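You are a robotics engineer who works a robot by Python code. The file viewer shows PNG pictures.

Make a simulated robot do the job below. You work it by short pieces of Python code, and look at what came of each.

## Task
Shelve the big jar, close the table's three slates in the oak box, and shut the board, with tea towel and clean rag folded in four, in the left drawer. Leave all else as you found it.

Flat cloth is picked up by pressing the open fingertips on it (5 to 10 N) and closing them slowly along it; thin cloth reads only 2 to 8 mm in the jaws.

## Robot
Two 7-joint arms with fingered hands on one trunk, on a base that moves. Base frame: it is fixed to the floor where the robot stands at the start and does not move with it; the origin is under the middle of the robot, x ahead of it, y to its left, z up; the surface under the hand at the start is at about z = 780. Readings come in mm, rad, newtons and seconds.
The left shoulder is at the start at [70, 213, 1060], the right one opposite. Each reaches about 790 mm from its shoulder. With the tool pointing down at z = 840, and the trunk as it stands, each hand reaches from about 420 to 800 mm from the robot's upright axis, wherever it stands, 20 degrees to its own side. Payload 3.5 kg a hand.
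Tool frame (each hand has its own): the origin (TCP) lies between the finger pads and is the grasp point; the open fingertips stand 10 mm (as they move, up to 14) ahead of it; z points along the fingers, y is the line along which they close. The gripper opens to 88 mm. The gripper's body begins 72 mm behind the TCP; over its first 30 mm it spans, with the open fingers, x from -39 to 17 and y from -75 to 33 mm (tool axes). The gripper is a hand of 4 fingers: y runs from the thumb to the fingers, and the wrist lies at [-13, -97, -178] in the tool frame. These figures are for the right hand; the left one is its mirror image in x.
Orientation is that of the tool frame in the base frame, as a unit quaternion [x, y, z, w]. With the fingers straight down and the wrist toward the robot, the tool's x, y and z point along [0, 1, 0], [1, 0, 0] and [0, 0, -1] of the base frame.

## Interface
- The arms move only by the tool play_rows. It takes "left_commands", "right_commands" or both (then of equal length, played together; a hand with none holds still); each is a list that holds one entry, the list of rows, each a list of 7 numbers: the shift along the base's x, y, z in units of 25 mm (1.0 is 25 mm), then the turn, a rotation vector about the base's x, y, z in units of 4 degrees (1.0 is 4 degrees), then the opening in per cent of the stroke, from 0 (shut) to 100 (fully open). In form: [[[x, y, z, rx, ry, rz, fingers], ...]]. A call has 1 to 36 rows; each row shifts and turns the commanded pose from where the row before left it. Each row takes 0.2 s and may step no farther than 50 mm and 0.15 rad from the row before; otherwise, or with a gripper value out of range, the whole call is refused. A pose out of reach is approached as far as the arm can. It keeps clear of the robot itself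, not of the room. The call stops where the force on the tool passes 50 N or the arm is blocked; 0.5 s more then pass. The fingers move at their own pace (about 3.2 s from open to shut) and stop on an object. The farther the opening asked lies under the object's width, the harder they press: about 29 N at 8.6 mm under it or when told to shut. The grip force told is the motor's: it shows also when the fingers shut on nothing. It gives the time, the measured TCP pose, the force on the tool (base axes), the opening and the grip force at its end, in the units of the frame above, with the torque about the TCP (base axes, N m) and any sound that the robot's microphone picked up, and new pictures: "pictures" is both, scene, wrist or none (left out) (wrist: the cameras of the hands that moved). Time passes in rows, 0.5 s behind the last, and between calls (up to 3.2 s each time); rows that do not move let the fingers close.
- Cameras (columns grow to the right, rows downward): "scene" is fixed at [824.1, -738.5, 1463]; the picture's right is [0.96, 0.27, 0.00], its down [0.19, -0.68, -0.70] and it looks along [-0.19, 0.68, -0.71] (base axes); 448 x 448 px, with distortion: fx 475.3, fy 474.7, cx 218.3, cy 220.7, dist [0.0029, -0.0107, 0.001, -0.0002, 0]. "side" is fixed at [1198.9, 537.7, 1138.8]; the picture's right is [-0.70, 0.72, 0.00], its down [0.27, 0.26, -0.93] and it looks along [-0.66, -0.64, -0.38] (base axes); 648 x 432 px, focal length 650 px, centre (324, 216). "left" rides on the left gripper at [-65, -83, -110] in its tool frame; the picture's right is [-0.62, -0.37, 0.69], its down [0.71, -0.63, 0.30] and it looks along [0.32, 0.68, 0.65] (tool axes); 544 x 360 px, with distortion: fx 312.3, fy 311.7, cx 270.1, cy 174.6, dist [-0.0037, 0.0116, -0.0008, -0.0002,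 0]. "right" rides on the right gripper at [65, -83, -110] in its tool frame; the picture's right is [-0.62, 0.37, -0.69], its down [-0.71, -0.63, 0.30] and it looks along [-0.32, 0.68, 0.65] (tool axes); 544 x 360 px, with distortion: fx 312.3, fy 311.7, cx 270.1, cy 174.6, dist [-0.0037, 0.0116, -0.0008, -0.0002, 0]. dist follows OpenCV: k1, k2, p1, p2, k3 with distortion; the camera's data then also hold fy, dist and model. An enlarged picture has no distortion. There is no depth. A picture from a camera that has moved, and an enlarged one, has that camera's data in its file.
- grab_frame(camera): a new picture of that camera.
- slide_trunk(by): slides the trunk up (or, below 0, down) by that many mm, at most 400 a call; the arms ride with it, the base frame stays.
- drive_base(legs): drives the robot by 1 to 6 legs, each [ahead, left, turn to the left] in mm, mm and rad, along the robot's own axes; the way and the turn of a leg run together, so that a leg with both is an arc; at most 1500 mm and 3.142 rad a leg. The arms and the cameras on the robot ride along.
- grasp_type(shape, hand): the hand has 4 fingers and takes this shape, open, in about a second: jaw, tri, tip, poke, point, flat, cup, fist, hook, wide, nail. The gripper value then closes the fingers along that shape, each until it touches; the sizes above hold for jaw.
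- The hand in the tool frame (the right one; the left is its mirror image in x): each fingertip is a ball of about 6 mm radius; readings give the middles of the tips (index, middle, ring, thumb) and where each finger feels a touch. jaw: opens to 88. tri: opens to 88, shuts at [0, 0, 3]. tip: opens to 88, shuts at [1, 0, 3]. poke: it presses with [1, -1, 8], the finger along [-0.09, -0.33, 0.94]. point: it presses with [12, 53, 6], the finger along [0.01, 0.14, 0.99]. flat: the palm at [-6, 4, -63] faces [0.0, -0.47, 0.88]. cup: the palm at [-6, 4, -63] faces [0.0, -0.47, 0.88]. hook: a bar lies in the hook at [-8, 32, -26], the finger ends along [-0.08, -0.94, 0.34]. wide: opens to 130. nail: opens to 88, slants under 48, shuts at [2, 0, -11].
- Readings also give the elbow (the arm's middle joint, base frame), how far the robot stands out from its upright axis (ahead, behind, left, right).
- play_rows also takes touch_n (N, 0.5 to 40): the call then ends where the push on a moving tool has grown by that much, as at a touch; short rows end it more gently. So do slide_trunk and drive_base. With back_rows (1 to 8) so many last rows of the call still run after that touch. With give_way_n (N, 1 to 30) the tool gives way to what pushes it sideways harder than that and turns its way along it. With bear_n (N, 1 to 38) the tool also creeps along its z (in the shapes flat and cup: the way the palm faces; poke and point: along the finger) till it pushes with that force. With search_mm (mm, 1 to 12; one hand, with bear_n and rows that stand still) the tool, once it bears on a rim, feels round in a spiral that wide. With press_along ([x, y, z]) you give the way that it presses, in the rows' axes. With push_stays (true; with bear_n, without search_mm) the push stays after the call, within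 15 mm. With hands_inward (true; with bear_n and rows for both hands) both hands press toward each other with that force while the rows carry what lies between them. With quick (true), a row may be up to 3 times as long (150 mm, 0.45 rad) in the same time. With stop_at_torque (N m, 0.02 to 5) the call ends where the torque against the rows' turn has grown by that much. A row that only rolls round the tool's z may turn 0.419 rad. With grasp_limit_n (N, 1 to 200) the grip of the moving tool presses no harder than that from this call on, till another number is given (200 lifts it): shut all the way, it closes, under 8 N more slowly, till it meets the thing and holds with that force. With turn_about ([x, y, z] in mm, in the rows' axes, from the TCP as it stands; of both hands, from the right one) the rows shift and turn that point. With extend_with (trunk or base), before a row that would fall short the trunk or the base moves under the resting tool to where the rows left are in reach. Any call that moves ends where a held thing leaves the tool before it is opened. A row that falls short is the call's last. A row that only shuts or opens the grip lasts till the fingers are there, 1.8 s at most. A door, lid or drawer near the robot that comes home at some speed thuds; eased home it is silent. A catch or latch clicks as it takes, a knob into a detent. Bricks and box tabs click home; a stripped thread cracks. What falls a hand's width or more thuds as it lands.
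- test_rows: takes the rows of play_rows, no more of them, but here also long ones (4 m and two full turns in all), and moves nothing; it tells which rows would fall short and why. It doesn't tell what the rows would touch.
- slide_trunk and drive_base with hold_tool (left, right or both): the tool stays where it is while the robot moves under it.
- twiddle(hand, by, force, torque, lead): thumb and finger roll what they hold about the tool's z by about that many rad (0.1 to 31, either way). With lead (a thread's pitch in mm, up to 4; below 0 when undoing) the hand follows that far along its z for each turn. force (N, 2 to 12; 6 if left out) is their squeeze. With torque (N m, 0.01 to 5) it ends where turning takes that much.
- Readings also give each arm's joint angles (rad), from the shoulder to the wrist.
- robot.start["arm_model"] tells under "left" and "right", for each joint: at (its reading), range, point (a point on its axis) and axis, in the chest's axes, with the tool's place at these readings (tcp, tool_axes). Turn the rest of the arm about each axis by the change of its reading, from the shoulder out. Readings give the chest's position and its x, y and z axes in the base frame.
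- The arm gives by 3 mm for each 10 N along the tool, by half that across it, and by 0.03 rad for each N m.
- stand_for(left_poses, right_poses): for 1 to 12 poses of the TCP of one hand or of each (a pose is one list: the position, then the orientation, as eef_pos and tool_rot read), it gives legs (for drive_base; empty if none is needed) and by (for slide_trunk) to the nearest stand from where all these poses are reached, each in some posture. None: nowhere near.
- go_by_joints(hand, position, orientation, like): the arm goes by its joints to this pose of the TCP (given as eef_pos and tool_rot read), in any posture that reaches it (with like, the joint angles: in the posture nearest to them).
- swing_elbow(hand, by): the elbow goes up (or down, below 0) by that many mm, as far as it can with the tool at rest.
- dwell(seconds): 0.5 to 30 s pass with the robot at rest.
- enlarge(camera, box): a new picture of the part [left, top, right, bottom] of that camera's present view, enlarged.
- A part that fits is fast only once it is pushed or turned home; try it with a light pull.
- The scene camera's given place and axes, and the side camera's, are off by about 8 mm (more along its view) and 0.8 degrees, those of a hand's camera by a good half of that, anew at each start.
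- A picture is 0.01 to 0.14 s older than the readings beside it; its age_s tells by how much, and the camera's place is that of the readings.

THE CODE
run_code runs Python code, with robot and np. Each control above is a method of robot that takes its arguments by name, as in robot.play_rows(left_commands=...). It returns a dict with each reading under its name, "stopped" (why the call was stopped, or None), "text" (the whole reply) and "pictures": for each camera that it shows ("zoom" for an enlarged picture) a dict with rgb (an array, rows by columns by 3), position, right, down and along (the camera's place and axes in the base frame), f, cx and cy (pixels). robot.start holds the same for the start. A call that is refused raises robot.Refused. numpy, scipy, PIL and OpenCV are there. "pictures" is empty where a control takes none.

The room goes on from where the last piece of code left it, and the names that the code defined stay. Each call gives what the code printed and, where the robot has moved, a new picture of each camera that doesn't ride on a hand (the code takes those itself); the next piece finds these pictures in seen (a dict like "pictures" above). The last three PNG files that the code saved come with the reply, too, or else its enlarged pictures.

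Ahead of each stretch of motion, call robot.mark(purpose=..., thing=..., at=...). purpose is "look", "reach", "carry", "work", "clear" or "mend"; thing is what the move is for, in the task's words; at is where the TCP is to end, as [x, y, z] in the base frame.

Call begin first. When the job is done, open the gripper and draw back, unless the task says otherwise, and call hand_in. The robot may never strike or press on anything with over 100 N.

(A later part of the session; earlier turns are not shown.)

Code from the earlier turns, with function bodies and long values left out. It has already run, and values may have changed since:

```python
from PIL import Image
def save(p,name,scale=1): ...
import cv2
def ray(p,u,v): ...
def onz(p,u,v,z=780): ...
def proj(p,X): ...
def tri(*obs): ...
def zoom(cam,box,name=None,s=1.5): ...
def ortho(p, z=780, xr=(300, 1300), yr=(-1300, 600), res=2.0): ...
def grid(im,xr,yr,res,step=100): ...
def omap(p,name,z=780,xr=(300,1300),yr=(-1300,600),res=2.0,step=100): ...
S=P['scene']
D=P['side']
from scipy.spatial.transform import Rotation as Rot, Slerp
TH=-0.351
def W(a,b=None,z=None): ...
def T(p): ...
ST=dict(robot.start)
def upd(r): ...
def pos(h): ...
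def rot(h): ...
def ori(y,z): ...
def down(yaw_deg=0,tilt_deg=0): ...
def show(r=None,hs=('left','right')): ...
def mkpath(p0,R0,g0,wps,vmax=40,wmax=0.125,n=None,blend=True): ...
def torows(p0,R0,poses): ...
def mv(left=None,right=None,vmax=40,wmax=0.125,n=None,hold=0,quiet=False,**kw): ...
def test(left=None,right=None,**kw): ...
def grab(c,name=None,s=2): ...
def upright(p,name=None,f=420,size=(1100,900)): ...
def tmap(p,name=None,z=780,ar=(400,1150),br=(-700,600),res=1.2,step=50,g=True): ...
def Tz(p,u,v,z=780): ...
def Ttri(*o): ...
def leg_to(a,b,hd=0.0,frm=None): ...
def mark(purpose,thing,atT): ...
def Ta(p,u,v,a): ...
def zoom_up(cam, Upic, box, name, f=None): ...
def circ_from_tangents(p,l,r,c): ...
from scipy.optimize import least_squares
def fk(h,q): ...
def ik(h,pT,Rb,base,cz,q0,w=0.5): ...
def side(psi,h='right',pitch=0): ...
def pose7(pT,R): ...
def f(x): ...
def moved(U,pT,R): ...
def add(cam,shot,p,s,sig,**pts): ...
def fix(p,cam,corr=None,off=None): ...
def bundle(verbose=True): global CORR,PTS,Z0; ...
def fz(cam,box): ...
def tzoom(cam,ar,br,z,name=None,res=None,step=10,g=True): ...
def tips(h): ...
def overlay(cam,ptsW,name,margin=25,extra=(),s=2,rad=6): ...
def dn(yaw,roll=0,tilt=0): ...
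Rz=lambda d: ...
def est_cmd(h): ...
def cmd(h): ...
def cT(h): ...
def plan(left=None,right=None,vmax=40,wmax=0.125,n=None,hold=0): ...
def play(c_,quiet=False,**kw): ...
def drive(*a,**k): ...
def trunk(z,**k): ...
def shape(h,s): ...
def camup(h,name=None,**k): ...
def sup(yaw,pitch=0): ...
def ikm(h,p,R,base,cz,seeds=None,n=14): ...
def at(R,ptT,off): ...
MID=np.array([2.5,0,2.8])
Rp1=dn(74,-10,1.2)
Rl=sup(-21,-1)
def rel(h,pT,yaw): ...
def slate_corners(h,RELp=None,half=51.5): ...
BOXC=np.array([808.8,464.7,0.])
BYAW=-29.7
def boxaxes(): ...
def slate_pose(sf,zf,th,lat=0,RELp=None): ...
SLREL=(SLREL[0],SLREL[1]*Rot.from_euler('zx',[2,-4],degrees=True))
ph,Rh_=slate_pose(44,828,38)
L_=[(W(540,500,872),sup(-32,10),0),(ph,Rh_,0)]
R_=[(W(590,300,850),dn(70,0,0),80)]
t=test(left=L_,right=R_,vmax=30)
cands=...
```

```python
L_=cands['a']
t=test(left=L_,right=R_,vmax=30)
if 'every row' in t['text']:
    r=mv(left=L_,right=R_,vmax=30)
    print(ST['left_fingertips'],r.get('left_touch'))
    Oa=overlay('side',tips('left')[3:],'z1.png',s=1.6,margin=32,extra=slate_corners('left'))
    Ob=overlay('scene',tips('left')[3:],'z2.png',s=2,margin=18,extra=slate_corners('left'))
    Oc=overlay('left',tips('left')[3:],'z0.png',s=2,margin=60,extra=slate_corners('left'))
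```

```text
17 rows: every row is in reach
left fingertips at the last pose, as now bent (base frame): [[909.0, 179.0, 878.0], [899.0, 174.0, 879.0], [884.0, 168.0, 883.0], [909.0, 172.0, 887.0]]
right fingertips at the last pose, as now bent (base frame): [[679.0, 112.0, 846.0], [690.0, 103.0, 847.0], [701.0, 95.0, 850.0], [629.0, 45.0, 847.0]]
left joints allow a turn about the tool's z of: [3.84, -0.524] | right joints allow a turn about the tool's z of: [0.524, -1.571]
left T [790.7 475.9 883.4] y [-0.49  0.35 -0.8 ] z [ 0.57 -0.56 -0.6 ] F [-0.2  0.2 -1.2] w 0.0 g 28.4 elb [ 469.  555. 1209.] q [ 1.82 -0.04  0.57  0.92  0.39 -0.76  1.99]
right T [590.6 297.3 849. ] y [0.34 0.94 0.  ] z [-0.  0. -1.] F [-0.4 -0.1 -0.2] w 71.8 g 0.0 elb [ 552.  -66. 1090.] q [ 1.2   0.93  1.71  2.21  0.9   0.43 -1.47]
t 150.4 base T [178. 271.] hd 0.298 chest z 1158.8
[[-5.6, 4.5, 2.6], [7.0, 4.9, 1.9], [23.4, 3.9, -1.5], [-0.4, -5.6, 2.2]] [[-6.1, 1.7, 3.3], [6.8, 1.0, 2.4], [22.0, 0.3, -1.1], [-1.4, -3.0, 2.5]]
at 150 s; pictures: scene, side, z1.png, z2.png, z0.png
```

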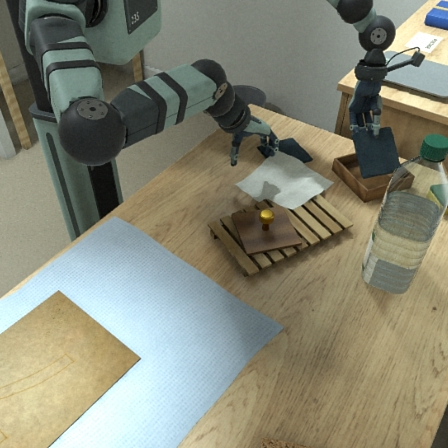

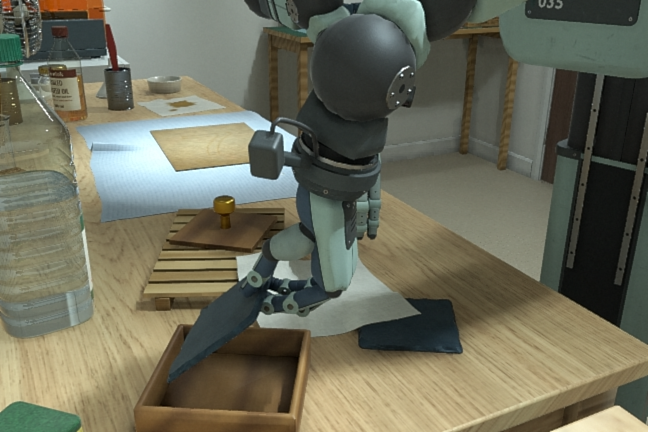

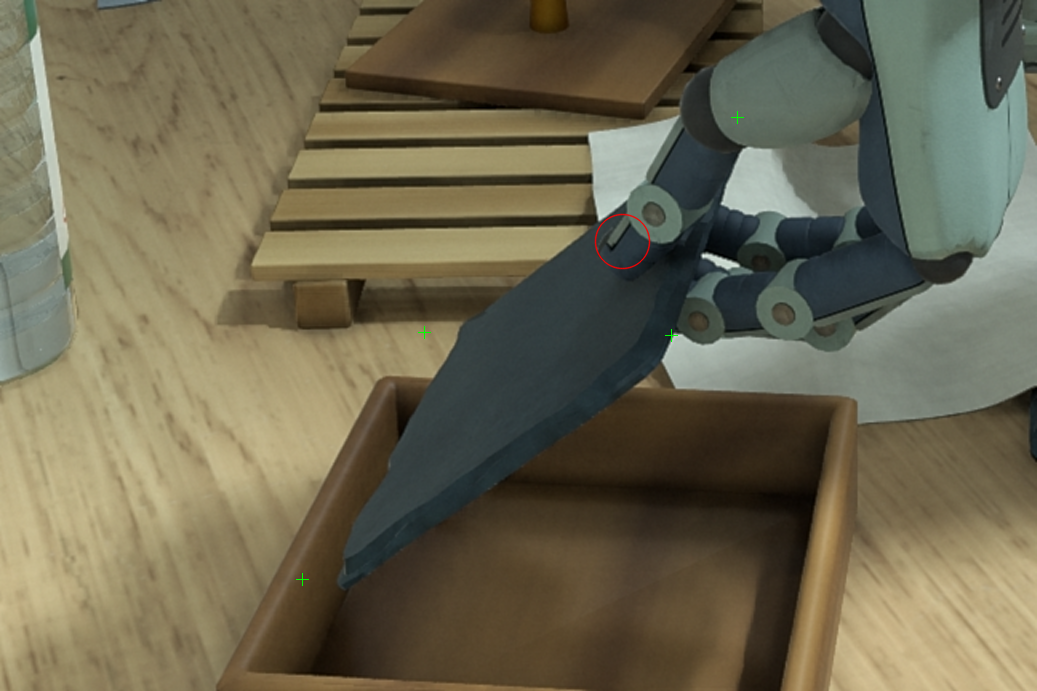

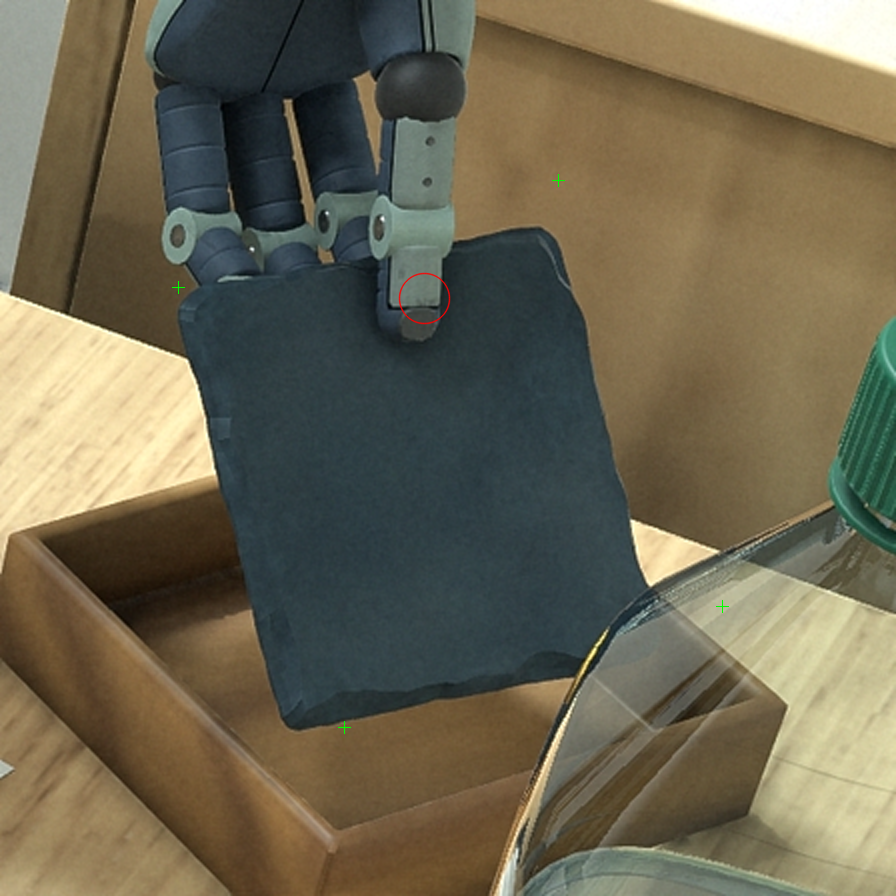

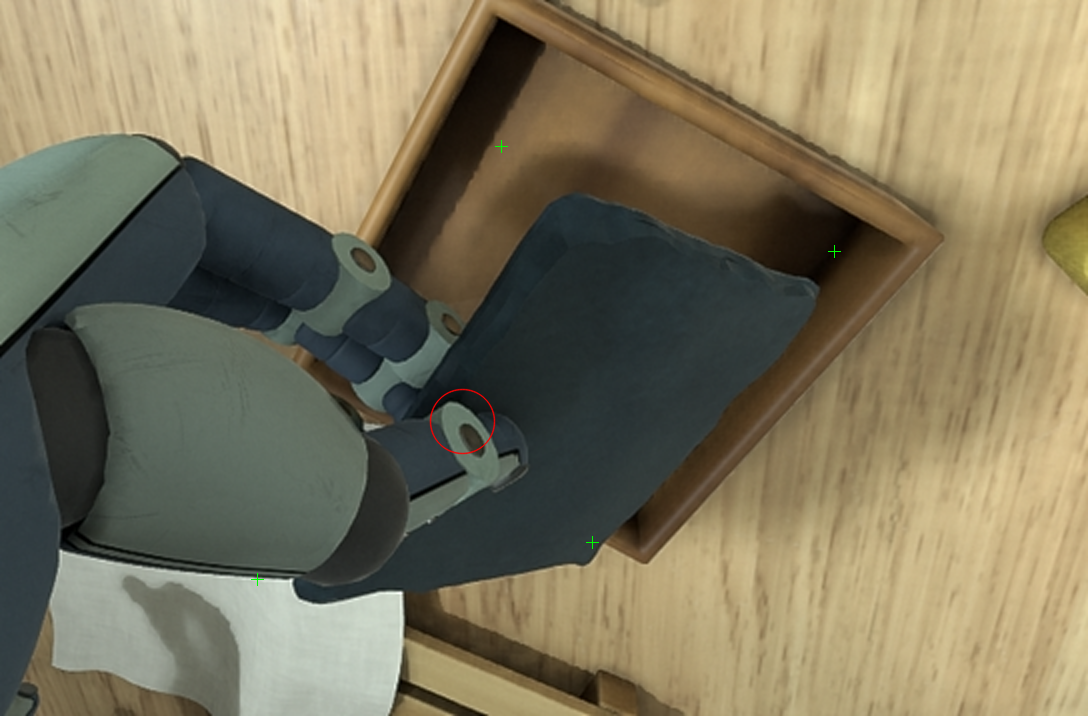

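```python
def rsq(half,r,z):
    pts=[]
    for k,(sx,sy) in enumerate([(1,1),(-1,1),(-1,-1),(1,-1)]):
        for t in np.linspace(0,90,5)+90*k: pts.append([sx*(half-r)+r*np.cos(np.radians(t)),sy*(half-r)+r*np.sin(np.radians(t)),z])
    return pts
HULL=np.array(rsq(51.5,4,-2.4)+rsq(51.5,4,-1.2)+rsq(48,6,2.4))
def fit_slate(views,p0,R0,hull=HULL,show_names=None):
    "views: (fixed picture, scale, [(u,v)...]); pose in base frame"
    def f(x):
        X=p0+x[:3]+(Rot.from_rotvec(x[3:]*.01)*R0).apply(hull); r=[]
        for p,s,pts in views:
            uv=((proj(p,X)+.5)*s-.5).astype(np.float32); h=cv2.convexHull(uv); mm=np.linalg.norm(p0-p['position'])/(p['f']*s)
            r+=[cv2.pointPolygonTest(h,(float(u),float(v)),True)*mm for u,v in pts]
        return np.concatenate([r,x*0.03])
    s=least_squares(f,np.zeros(6),diff_step=None,x_scale=1.0,method='trf',jac=lambda x:np.stack([(f(x+0.2*e)-f(x-0.2*e))/0.4 for e in np.eye(6)],1))
    p=p0+s.x[:3]; R=Rot.from_rotvec(s.x[3:]*.01)*R0
    print('rms',np.sqrt(np.mean(s.fun[:-6]**2)).round(2))
    return p,R
def inbox(p,R):
    e,l=boxaxes(); c=[T(p+R.apply([sx*51.5,sy*51.5,-2.4]))-BOXC for sx,sy in[(1,1),(1,-1),(-1,-1),(-1,1)]]
    print('corners FL,FR,NR,NL (s,lat,z):',[(round(x@e,1),round(x@l,1),round(x[2],1)) for x in np.array(c).astype(float)])
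def cur_slate(h='left'): return pos(h)+rot(h).apply(SLREL[0]),rot(h)*SLREL[1]
inbox(*cur_slate())
views=[(fix(Ob,'scene'),2,[(297,730),(179,318),(195,290),(541,228),(213,445),(258,640),(430,700),(560,679),(590,350),(630,515),(330,263),(490,235)]),
       (fix(Oa,'side'),1.6,[(350,587),(500,485),(640,381),(338,583),(464,324),(530,272),(388,467),(425,390),(663,355)])]
p,R=fit_slate(views,*cur_slate()); inbox(p,R)
# box floor
q=fix(Oa,'side'); print('floor',[Tz(q,516/1.6,482/1.6,z) for z in(780,782,784)],[Tz(q,812/1.6,503/1.6,z) for z in(780,782,784)])
e,l=boxaxes(); print([[round(float((Tz(q,u/1.6,v/1.6,z)-BOXC)@l),1) for z in (780,782,784)] for u,v in[(516,482),(812,503)]])
```

```text
corners FL,FR,NR,NL (s,lat,z): [(np.float64(45.3), np.float64(50.2), np.float64(828.4)), (np.float64(45.6), np.float64(-52.8), np.float64(828.4)), (np.float64(-35.8), np.float64(-52.9), np.float64(891.6)), (np.float64(-36.0), np.float64(50.1), np.float64(891.5))]
rms 1.08
corners FL,FR,NR,NL (s,lat,z): [(np.float64(44.2), np.float64(40.4), np.float64(815.0)), (np.float64(38.2), np.float64(-62.2), np.float64(822.9)), (np.float64(-38.0), np.float64(-52.4), np.float64(891.5)), (np.float64(-31.9), np.float64(50.1), np.float64(883.7))]
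floor [array([802.2, 398. , 780. ]), array([803., 401., 782.]), array([803.8, 403.9, 784. ])] [array([735.4, 440.5, 780. ]), array([736.6, 443.2, 782. ]), array([737.7, 445.9, 784. ])]
[[-61.2, -58.2, -55.3], [-57.4, -54.4, -51.6]]
at 150 s; pictures: none, as the robot has not moved
```

```python
def setrel(h,p,R):
    global SLREL
    SLREL=(rot(h).inv().apply(p-pos(h)),rot(h).inv()*R)
setrel('left',p,R)
def inbox(p,R):
    e,l=boxaxes(); c=np.array([T(p+R.apply([sx*51.5,sy*51.5,-2.4]))-BOXC for sx,sy in[(1,1),(1,-1),(-1,-1),(-1,1)]])
    print('corners FL,FR,NR,NL (s,lat,z):',np.stack([c@e,c@l,c[:,2]],1).round(1).tolist())
def slate_overlay(cam,name,s,margin=25,h='left'):
    p,R=cur_slate(h); X=p+R.apply(HULL)
    base=S if cam=='scene' else D; uv=proj(fix(base,cam),X); hh,w=base['rgb'].shape[:2]
    lo=np.clip(uv.min(0)-margin,0,[w-30,hh-30]); hi=np.clip(uv.max(0)+margin,lo+30,[w,hh])
    raw=zoom(cam,[int(lo[0]),int(lo[1]),int(hi[0]),int(hi[1])]); q=fix(raw,cam)
    im=cv2.resize(q['rgb'],None,fx=s,fy=s,interpolation=cv2.INTER_CUBIC)
    hl=cv2.convexHull(((proj(q,X)+.5)*s-.5).astype(np.float32)); cv2.polylines(im,[np.round(hl).astype(np.int32)],True,(255,0,0),1,cv2.LINE_AA)
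    Image.fromarray(im).save(name); return q
ph,Rh_=slate_pose(47,815,39)
r=mv(left=[(ph,Rh_,0)],n=3)
inbox(*cur_slate())
Qa=slate_overlay('side','z1.png',1.6); Qb=slate_overlay('scene','z2.png',2,14); camup('left','l.png');
```

```text
left joints allow a turn about the tool's z of: [1.745, -1.047]
left T [794.  475.5 877.2] y [-0.45  0.35 -0.82] z [ 0.66 -0.5  -0.57] F [-0.5  0.7 -1.3] w 0.0 g 28.8 elb [ 466.  560. 1216.] q [ 1.84 -0.02  0.6   1.04  0.4  -0.56  2.04]
t 151.4 base T [178. 271.] hd 0.298 chest z 1158.8
corners FL,FR,NR,NL (s,lat,z): [[48.1, 50.7, 815.7], [48.3, -52.3, 815.7], [-31.8, -52.5, 880.5], [-32.0, 50.5, 880.5]]
at 151 s; pictures: scene, side, z1.png, z2.png, l.png
```

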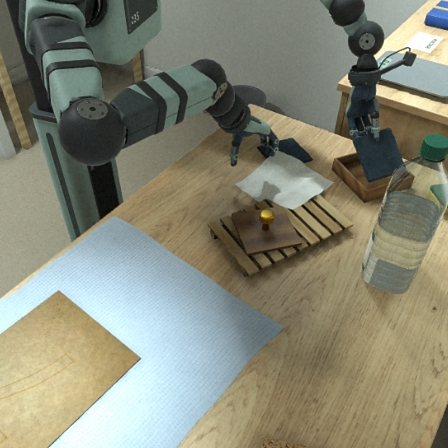

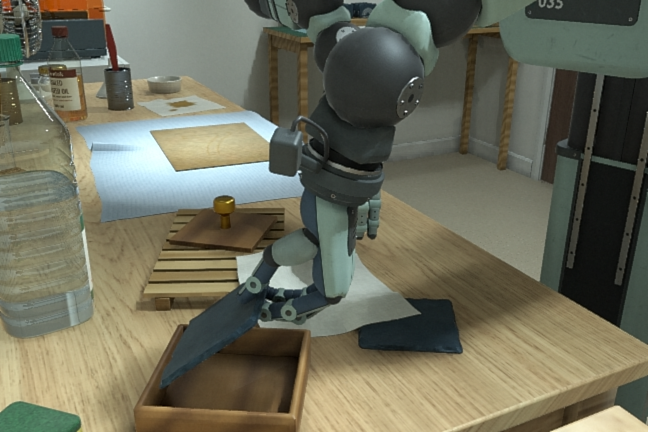

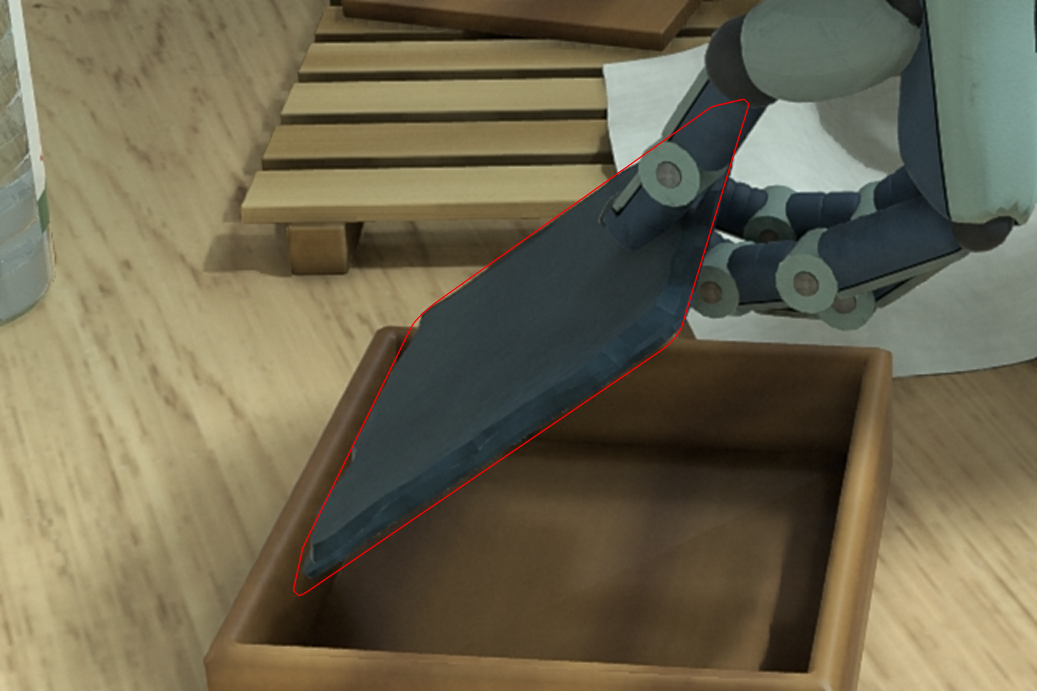

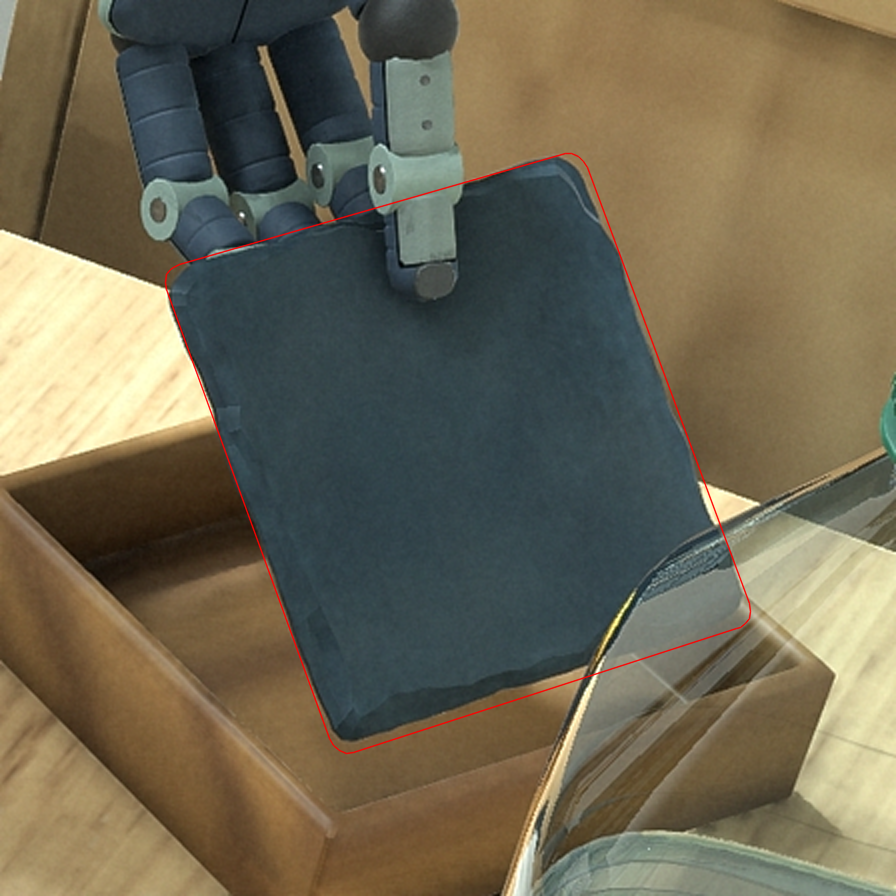

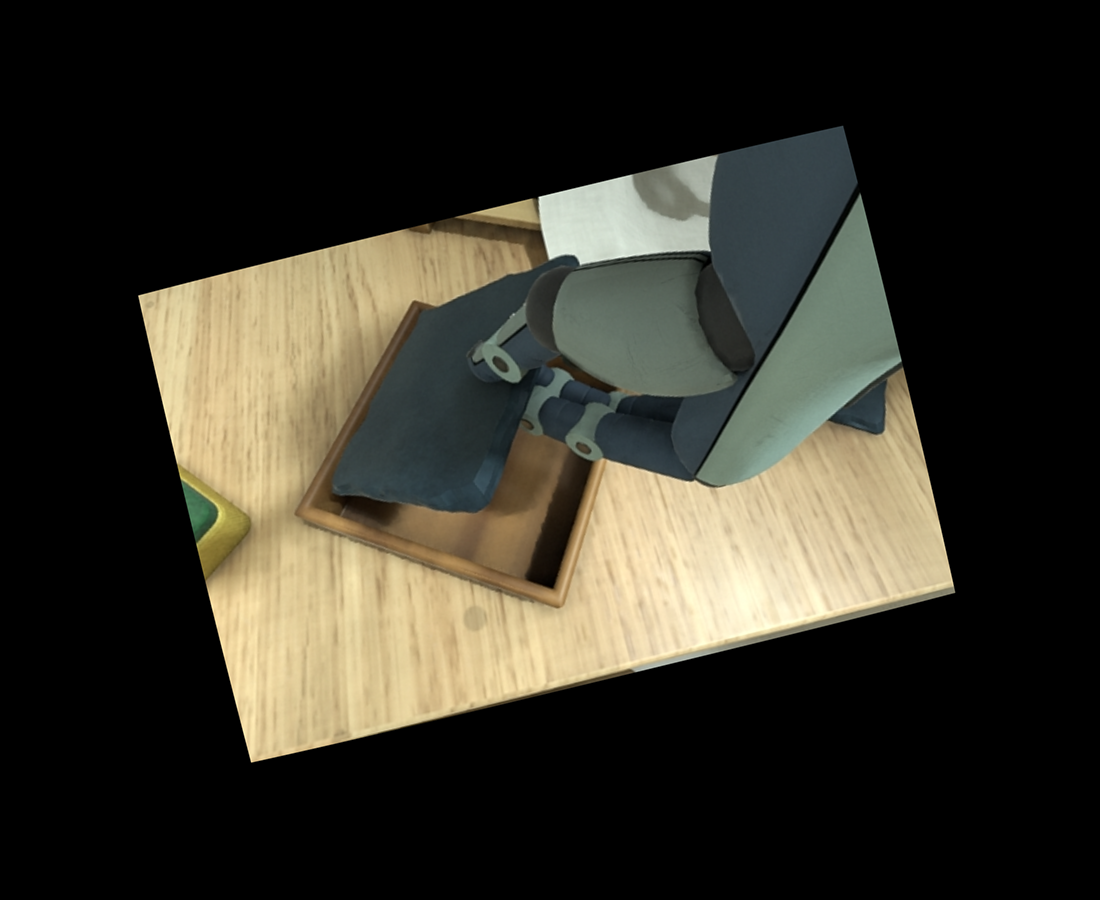

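```python
def pitched(R,deg):
    e,l=boxaxes(); return Rot.from_rotvec(W(l)*np.radians(deg))*R
def release_plan(zfloor,th=36.5,zball=822.5):
    e,l=boxaxes()
    p1,R1_=slate_pose(50,zfloor-1.0,th)
    ball0=T(p1+R1_.apply([2,5,2.5])); print('ball',((ball0-BOXC)@e).round(1),ball0[2].round(1))
    R2_=pitched(R1_,13); off=np.array([2,17,3.])
    b1=ball0+[0,0,-2.5]; s0=(ball0-BOXC)@e
    b2=ball0-e*(s0+38); b2[2]=zball+1; b3=ball0-e*(s0+60); b3[2]=zball+1; b4=ball0-e*(s0+90); b4[2]=860
    return (p1,R1_),[(at(R2_,b1,off),R2_,25)],[(at(R2_,b2,off),R2_,25),(at(R2_,b3,off),R2_,25)],[(at(R2_,b4,off),R2_,25)]
(p1,R1_),w1,w2,w3=release_plan(781.5)
mark('carry','front slate',T(p1))
r=mv(left=[(p1,R1_,0)],vmax=7)
Qa=slate_overlay('side','z0.png',1.6)
if not r['stopped'] and np.linalg.norm(np.array(ST['left_contact_force']))<4:
    mark('clear','front slate',T(w3[0][0]))
    r=mv(left=w1,n=5)
    Db2=zoom('side',[110,260,380,432],'z1.png',1.6)
    r=mv(left=w2,vmax=7)
    Db2=zoom('side',[110,260,380,432],'z2.png',1.6)
```

```text
ball -19.9 833.3
left joints allow a turn about the tool's z of: [3.665, -0.873]
left T [793.2 475.9 839.4] y [-0.42  0.33 -0.85] z [ 0.67 -0.51 -0.53] F [-0.4  0.4 -1. ] w 0.0 g 29.0 elb [ 469.  567. 1189.] q [ 1.75  0.    0.6   1.02  0.35 -0.48  2.02]
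t 153.1 base T [178. 271.] hd 0.298 chest z 1158.8
left joints allow a turn about the tool's z of: [1.571, -0.175]
left T [800.9 470.1 845.8] y [-0.57  0.42 -0.71] z [ 0.55 -0.44 -0.7 ] F [-0.2  0.5 -1.1] w 21.1 g 0.1 elb [ 479.  501. 1156.] q [ 1.65 -0.24  0.4   0.57  0.47 -0.92  2.04]
t 155.3 base T [178. 271.] hd 0.298 chest z 1158.8
left joints allow a turn about the tool's z of: [1.92, -0.873]
left T [766.4 490.3 838.5] y [-0.57  0.42 -0.71] z [ 0.55 -0.44 -0.71] F [0.  0.5 0.1] w 21.1 g 0.0 elb [ 473.  541. 1196.] q [ 1.78 -0.09  0.52  0.95  0.51 -0.69  2.01]
t 157.7 base T [178. 271.] hd 0.298 chest z 1158.8
at 158 s; pictures: scene, side, z0.png, z1.png, z2.png
```

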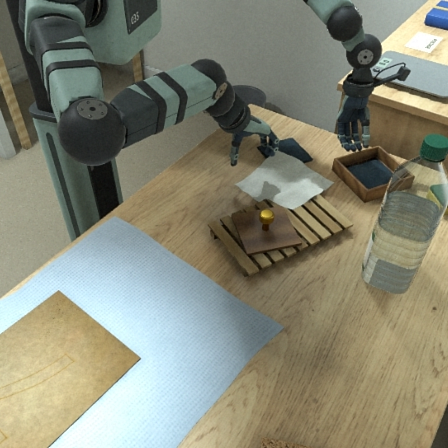

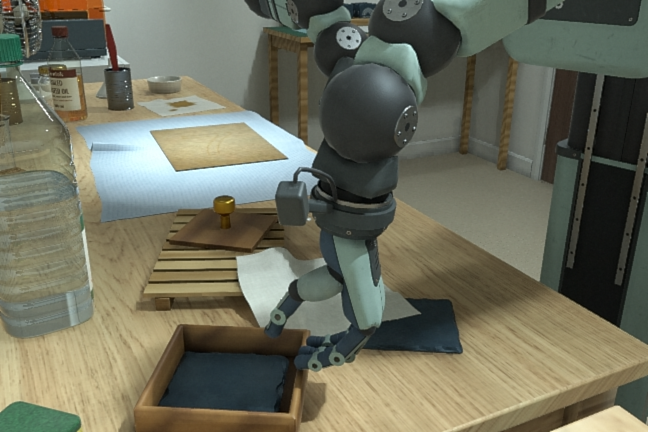

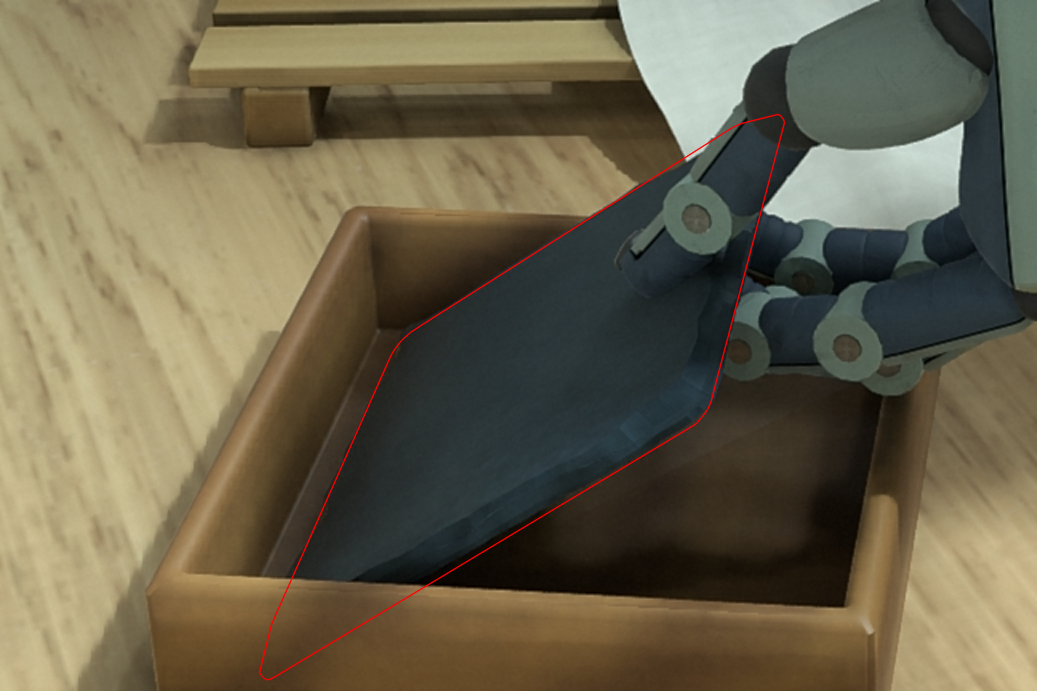

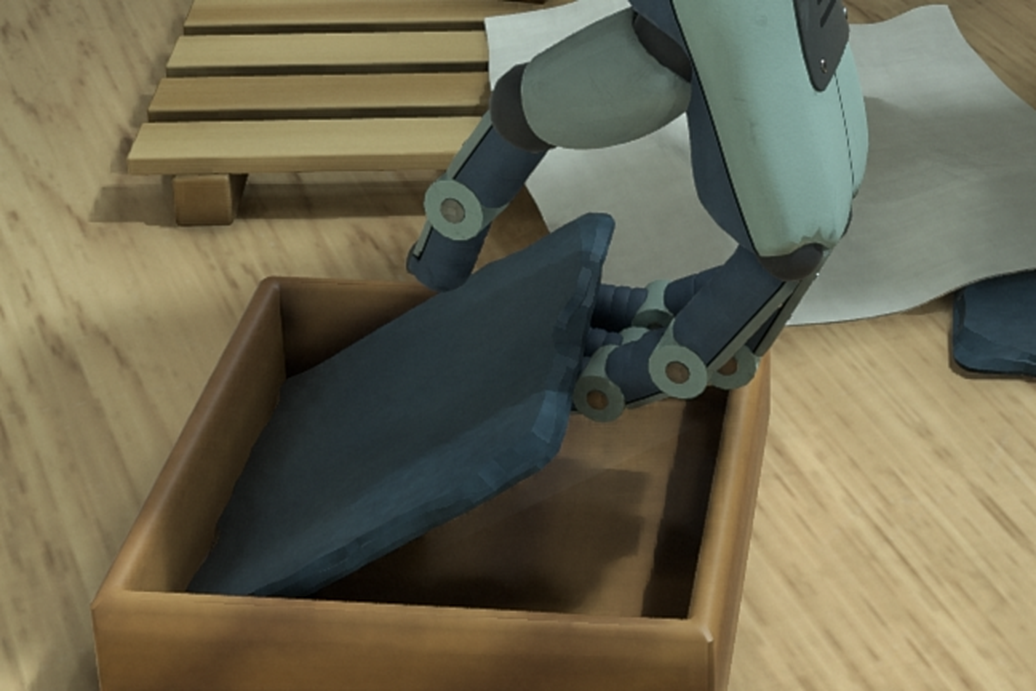

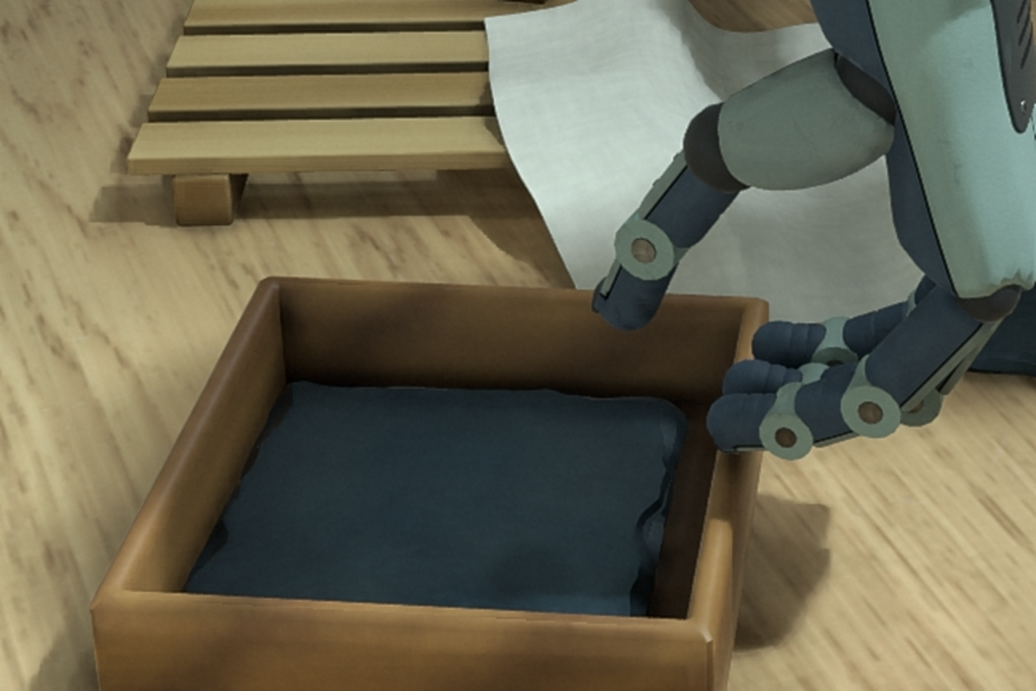

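```python
Rr=dn(84,-6,0.5)
R_=[(W(597,306,800),Rr,66)]
for k,L_ in {'a':w3+[(W(600,560,890),sup(-35,20),35),(W(450,600,860),sup(-30,3),42),(W(350,530,800),sup(-25,0),42)],
          'b':w3+[(W(600,540,880),sup(-30,15),35),(W(420,560,850),sup(-25,0),42),(W(350,530,800),sup(-25,0),42)]}.items():
    c=plan(left=L_,right=R_); print(k,len(c['left_commands'][0]),robot.test_rows(**c)['text'].split('\n')[0][:300])
B=(178,271,0.298); qr=np.array(ST['right_joint angles'])
print(ik('right',(660,397,790),dn(56,-10),B,1158,qr),ik('right',(486,482,790),dn(76,-10),B,1158,qr),ik('right',(447,231,790),Rr,B,1158,qr))
```

```text
a 14 every row is in reach
b 14 every row is in reach
(array([ 1.16,  0.46,  1.61,  1.71,  0.82,  0.76, -1.45]), 0.0, array([ 580.,   62., 1050.]), array([591., 327., 967.])) (array([ 1.09,  0.14,  1.55,  1.86,  0.96,  0.93, -1.38]), 0.0, array([ 559.,  152., 1021.]), array([445., 392., 967.])) (array([-0.04,  1.  ,  2.55,  2.49,  0.86,  0.68, -2.23]), 8.1, array([ 392., -137.,  984.]), array([437., 135., 961.]))
at 158 s; pictures: scene, side
```

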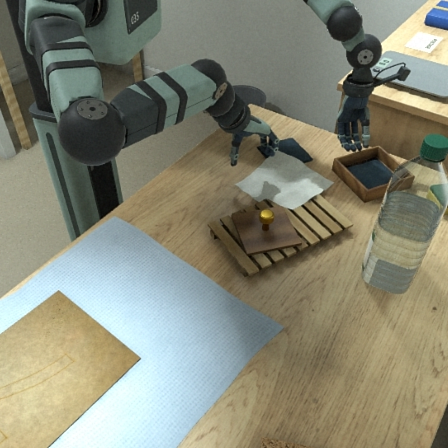

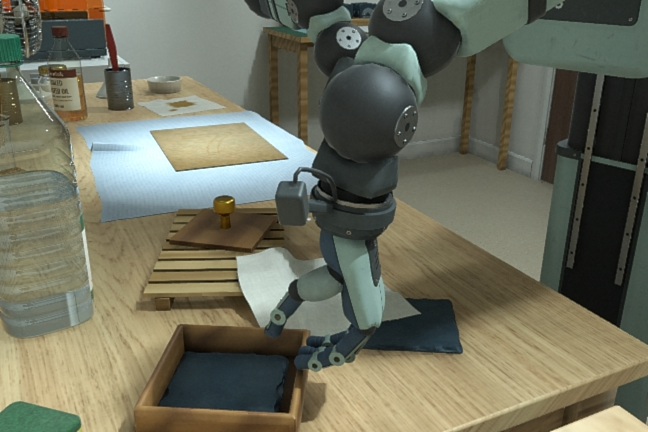

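```python
Rr=dn(86,2,1.0)
L_=w3+[(W(600,560,890),sup(-35,20),35),(W(450,600,860),sup(-30,3),42),(W(350,540,805),sup(-25,0),42)]
R_=[(W(620,304,806),Rr,62)]
mark('reach','clean rag',(620,304,790))
r=mv(left=L_,right=R_)
r=mv(right=[(W(620,304,780),Rr,62)],vmax=3,touch_n=3)
p=T(pos('right'))
tg=[(W(p+[-145,-72,0]),Rr,62)]
t=test(right=tg,vmax=14)
if 'every row' in t['text']:
    mark('carry','clean rag',p+[-145,-72,0])
    c=plan(right=tg,vmax=14); c['right_commands'][0]=[[0,0,0,0,0,0,62]]*2+c['right_commands'][0]
    r=play(c,bear_n=4)
tzoom('scene',(400,800),(120,560),778,'o2.png',step=20);
```

```text
left joints allow a turn about the tool's z of: [2.269, -2.967] | right joints allow a turn about the tool's z of: [1.047, -2.269]
left T [350.2 539.5 806.3] y [ 0.  0. -1.] z [ 0.91 -0.43  0.  ] F [-0.2  0.8  0.1] w 35.4 g 0.1 elb [  78.  769. 1112.] q [ 2.39  1.66 -0.83  2.35 -0.61  0.06  0.47]
right T [619.8 302.7 805.4] y [0.07 1.   0.02] z [-0.04  0.02 -1.  ] F [ 0.  -0.1  0.3] w 54.7 g 0.0 elb [ 555.  -52. 1072.] q [ 1.13  0.87  1.69  1.88  0.8   0.1  -1.92]
t 161.8 base T [178. 271.] hd 0.298 chest z 1158.9
STOPPED: stopped in row 9 (right hand): the force on the tool changed by as much as was asked; the commanded pose now lies on the row's line, as far along as the tool got
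right joints allow a turn about the tool's z of: [1.047, -2.269] | stopped in row 9 (right hand): the force on the tool changed by as much as was asked; the commanded pose now lies on the row's line, as far along as the tool got
right T [620.2 302.3 789.6] y [0.07 1.   0.02] z [-0.04  0.02 -1.  ] F [0.1 0.1 0.3] w 54.7 g 0.2 elb [ 554.  -50. 1066.] q [ 1.11  0.86  1.66  1.85  0.76  0.11 -1.96]
t 164.0 base T [178. 271.] hd 0.298 chest z 1158.8
13 rows: every row is in reach
right fingertips at the last pose, as now bent (base frame): [[534.0, 85.0, 787.0], [547.0, 80.0, 786.0], [560.0, 75.0, 789.0], [512.0, 22.0, 786.0]]
right joints allow a turn about the tool's z of: [0.524, -1.571]
right T [475.6 230.9 790.2] y [0.07 1.   0.02] z [-0.03  0.02 -1.  ] F [0.4 0.4 5.1] w 35.0 g 0.7 elb [ 489. -134. 1082.] q [ 0.96  1.21  1.5   2.4   0.54  0.39 -2.02]
t 167.6 base T [178. 271.] hd 0.298 chest z 1158.9
at 168 s; pictures: scene, side, o2.png
```

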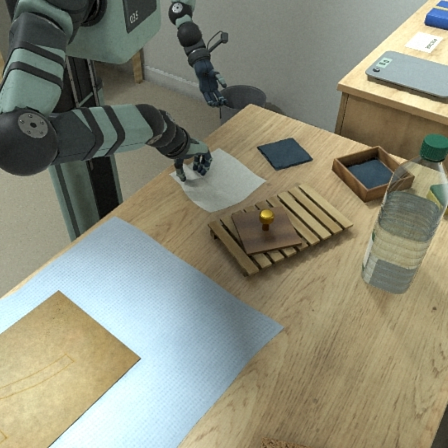

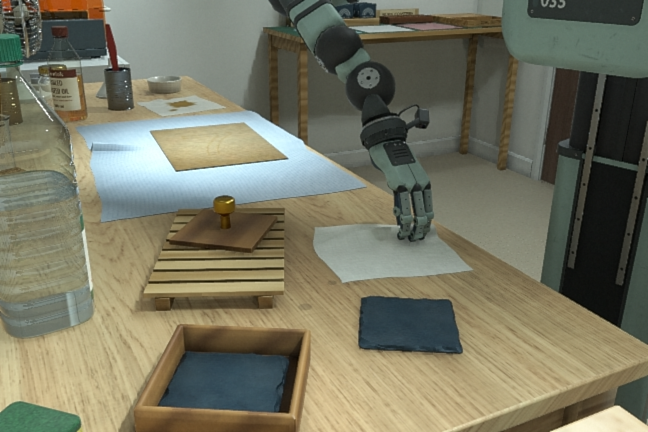

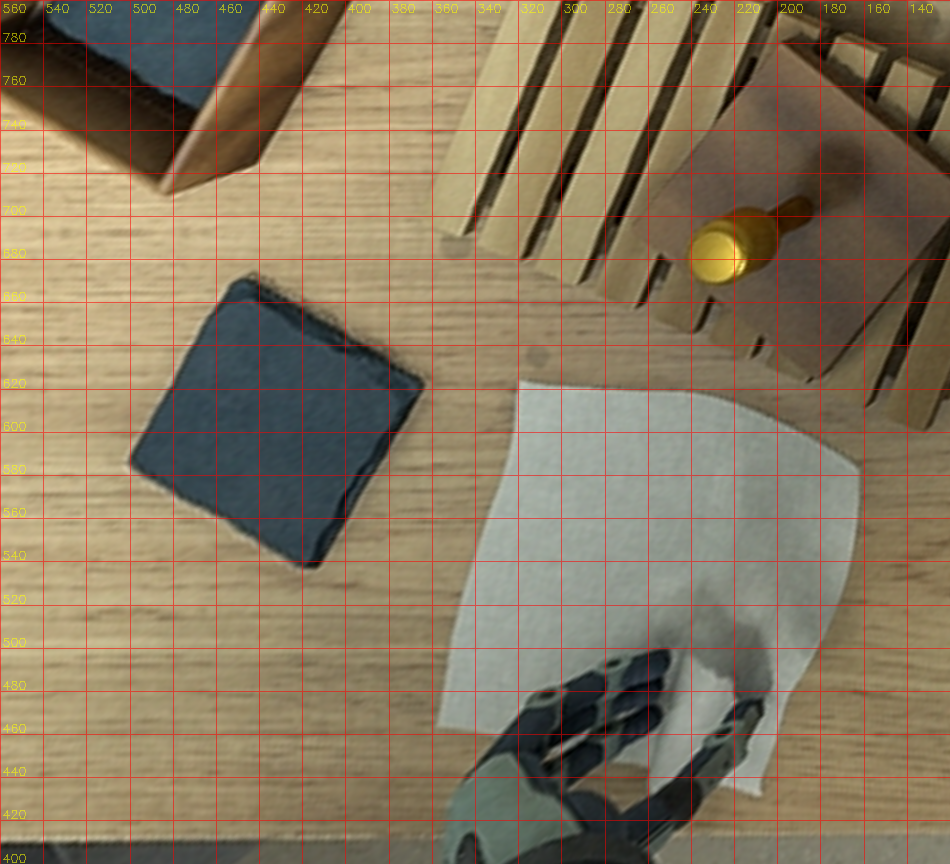

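```python
print(ST['right_fingertips'])
p=T(pos('right'))
mark('reach','second slate',(659,399,790))
CB=np.array([604.3,432.2,0]); 
def pusher(c,yaw,z,gap=54.5):
    R=dn(yaw+86,-10,0.3); m=np.array(c,float)+gap*np.array([np.cos(np.radians(yaw)),np.sin(np.radians(yaw)),0]); m[2]=z
    return at(R,m,MID),R
pb,Rb=pusher(CB,-30.5,797,64)
r=mv(right=[(W(p+[0,0,3]),None,66)],n=2,quiet=True)
tg=[(W(p+[15,8,30]),None,68),(pb+[0,0,28],Rb,68),(pb,Rb,68)]
t=test(right=tg,vmax=30)
if 'every row' in t['text']:
    r=mv(right=tg,vmax=30,quiet=True)
    r=mv(right=[(pb+[0,0,-16],Rb,68)],vmax=2.5,touch_n=2.5)
    print(ST['right_fingertips'],[T(t).round(1) for t in tips('right')])
    Ov3=overlay('side',tips('right'),'z1.png',s=1.6,margin=62)
    Ov3=overlay('scene',tips('right'),'z2.png',s=2,margin=22)
```

```text
[[4.1, 21.8, 2.7], [-9.0, 24.0, 2.9], [-24.0, 18.2, 0.7], [-0.6, -22.9, 1.9]]
11 rows: every row is in reach
right fingertips at the last pose, as now bent (base frame): [[782.0, 170.0, 797.0], [790.0, 159.0, 799.0], [798.0, 148.0, 804.0], [730.0, 127.0, 797.0]]
STOPPED: stopped in row 8 (right hand): the force on the tool changed by as much as was asked; the commanded pose now lies on the row's line, as far along as the tool got
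right joints allow a turn about the tool's z of: [1.396, -2.443] | stopped in row 8 (right hand): the force on the tool changed by as much as was asked; the commanded pose now lies on the row's line, as far along as the tool got
right T [660.8 398.9 788.9] y [0.57 0.82 0.  ] z [ 0.15 -0.09 -0.98] F [ 0.  -0.1  0.1] w 58.9 g 0.1 elb [ 587.   65. 1062.] q [ 1.22  0.46  1.53  1.73  0.78  0.76 -1.4 ]
t 173.4 base T [178. 271.] hd 0.298 chest z 1159.8
[[4.9, 36.0, 2.9], [-8.9, 36.5, 3.2], [-23.4, 35.9, 0.1], [0.8, -36.1, 2.7]] [array([677.7, 431.1, 785.4]), array([689.2, 423.8, 787.5]), array([700.1, 415.5, 793.1]), array([640.1, 369.4, 785.9])]
at 173 s; pictures: scene, side, z1.png, z2.png
```

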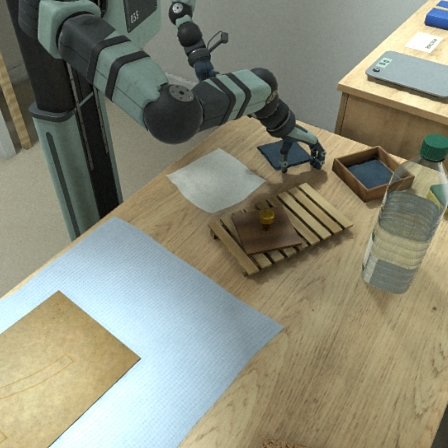

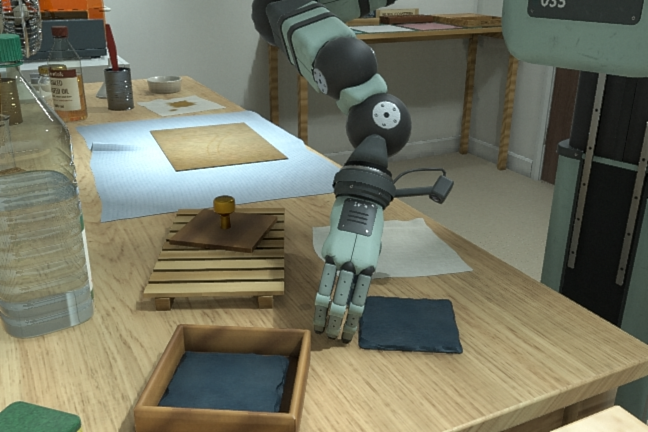

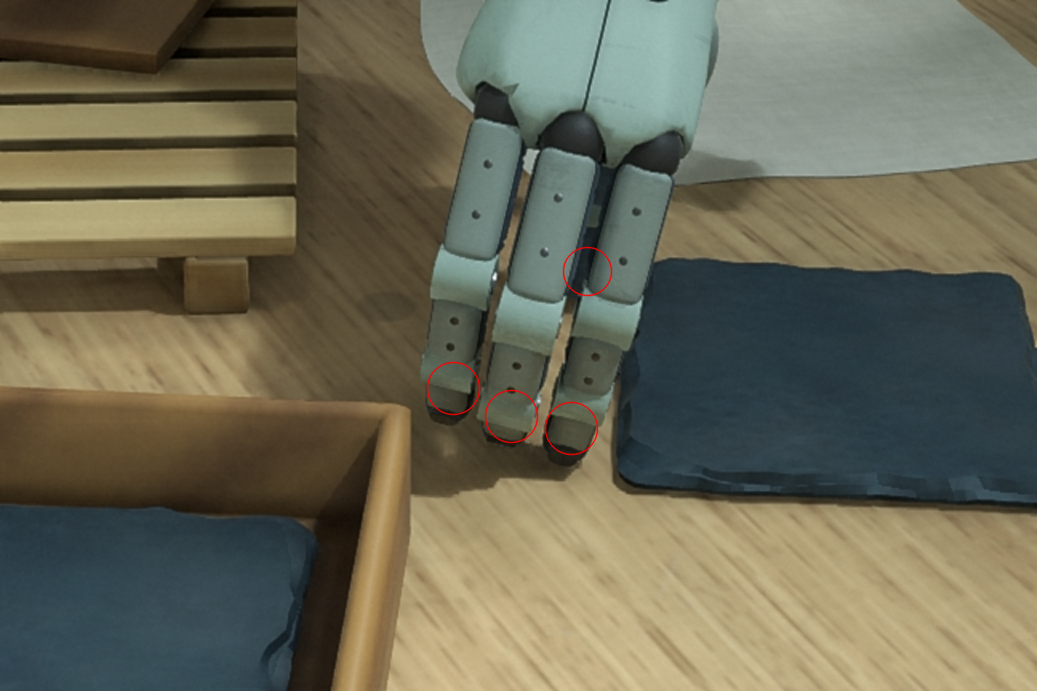

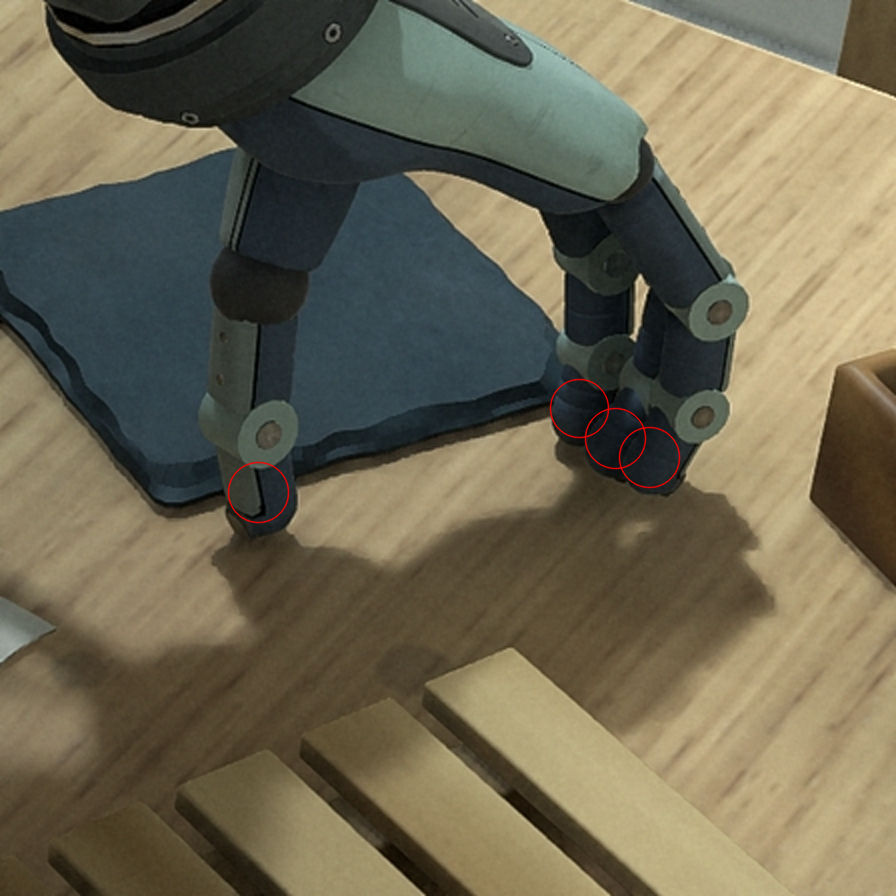

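```python
zt=T(pos('right')+rot('right').apply(MID))[2]+0.7
tg=[pusher(CB,-30.5,zt,55)+(68,)]; c=CB.copy(); N=12; Ltot=185.5
for k in range(N):
    y=-30.5+20.5*(k+.5)/N; c=c-Ltot/N*np.array([np.cos(np.radians(y)),np.sin(np.radians(y)),0]); tg.append(pusher(c,-30.5+20.5*(k+1)/N,zt,54)+(68,))
print(c)
t=test(right=tg,vmax=10)
if 'every row' in t['text']:
    mark('work','second slate',T(tg[-1][0]))
    r=mv(right=tg,vmax=10); print(r.get('right_touch'))
    tzoom('side',(350,550),(400,600),780,'o3.png',step=20); camup('left','l.png');
    tzoom('right',(350,550),(400,600),782,'o2.png',step=20);
```

```text
[431.19 496.07   0.  ]
21 rows: every row is in reach
right fingertips at the last pose, as now bent (base frame): [[640.0, 321.0, 786.0], [651.0, 313.0, 788.0], [662.0, 306.0, 794.0], [603.0, 259.0, 787.0]]
right joints allow a turn about the tool's z of: [0.873, -1.745]
right T [486.4 485.5 789.5] y [ 0.24  0.97 -0.  ] z [ 0.17 -0.04 -0.98] F [ 0.9 -0.6  0.9] w 64.4 g 0.1 elb [ 567.  161. 1036.] q [ 1.14  0.12  1.48  1.86  0.93  0.92 -1.32]
t 178.0 base T [178. 271.] hd 0.298 chest z 1160.6
[None, None, None, [5.2, -45.2, 4.8]]
at 178 s; pictures: scene, side, o3.png, l.png, o2.png
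```

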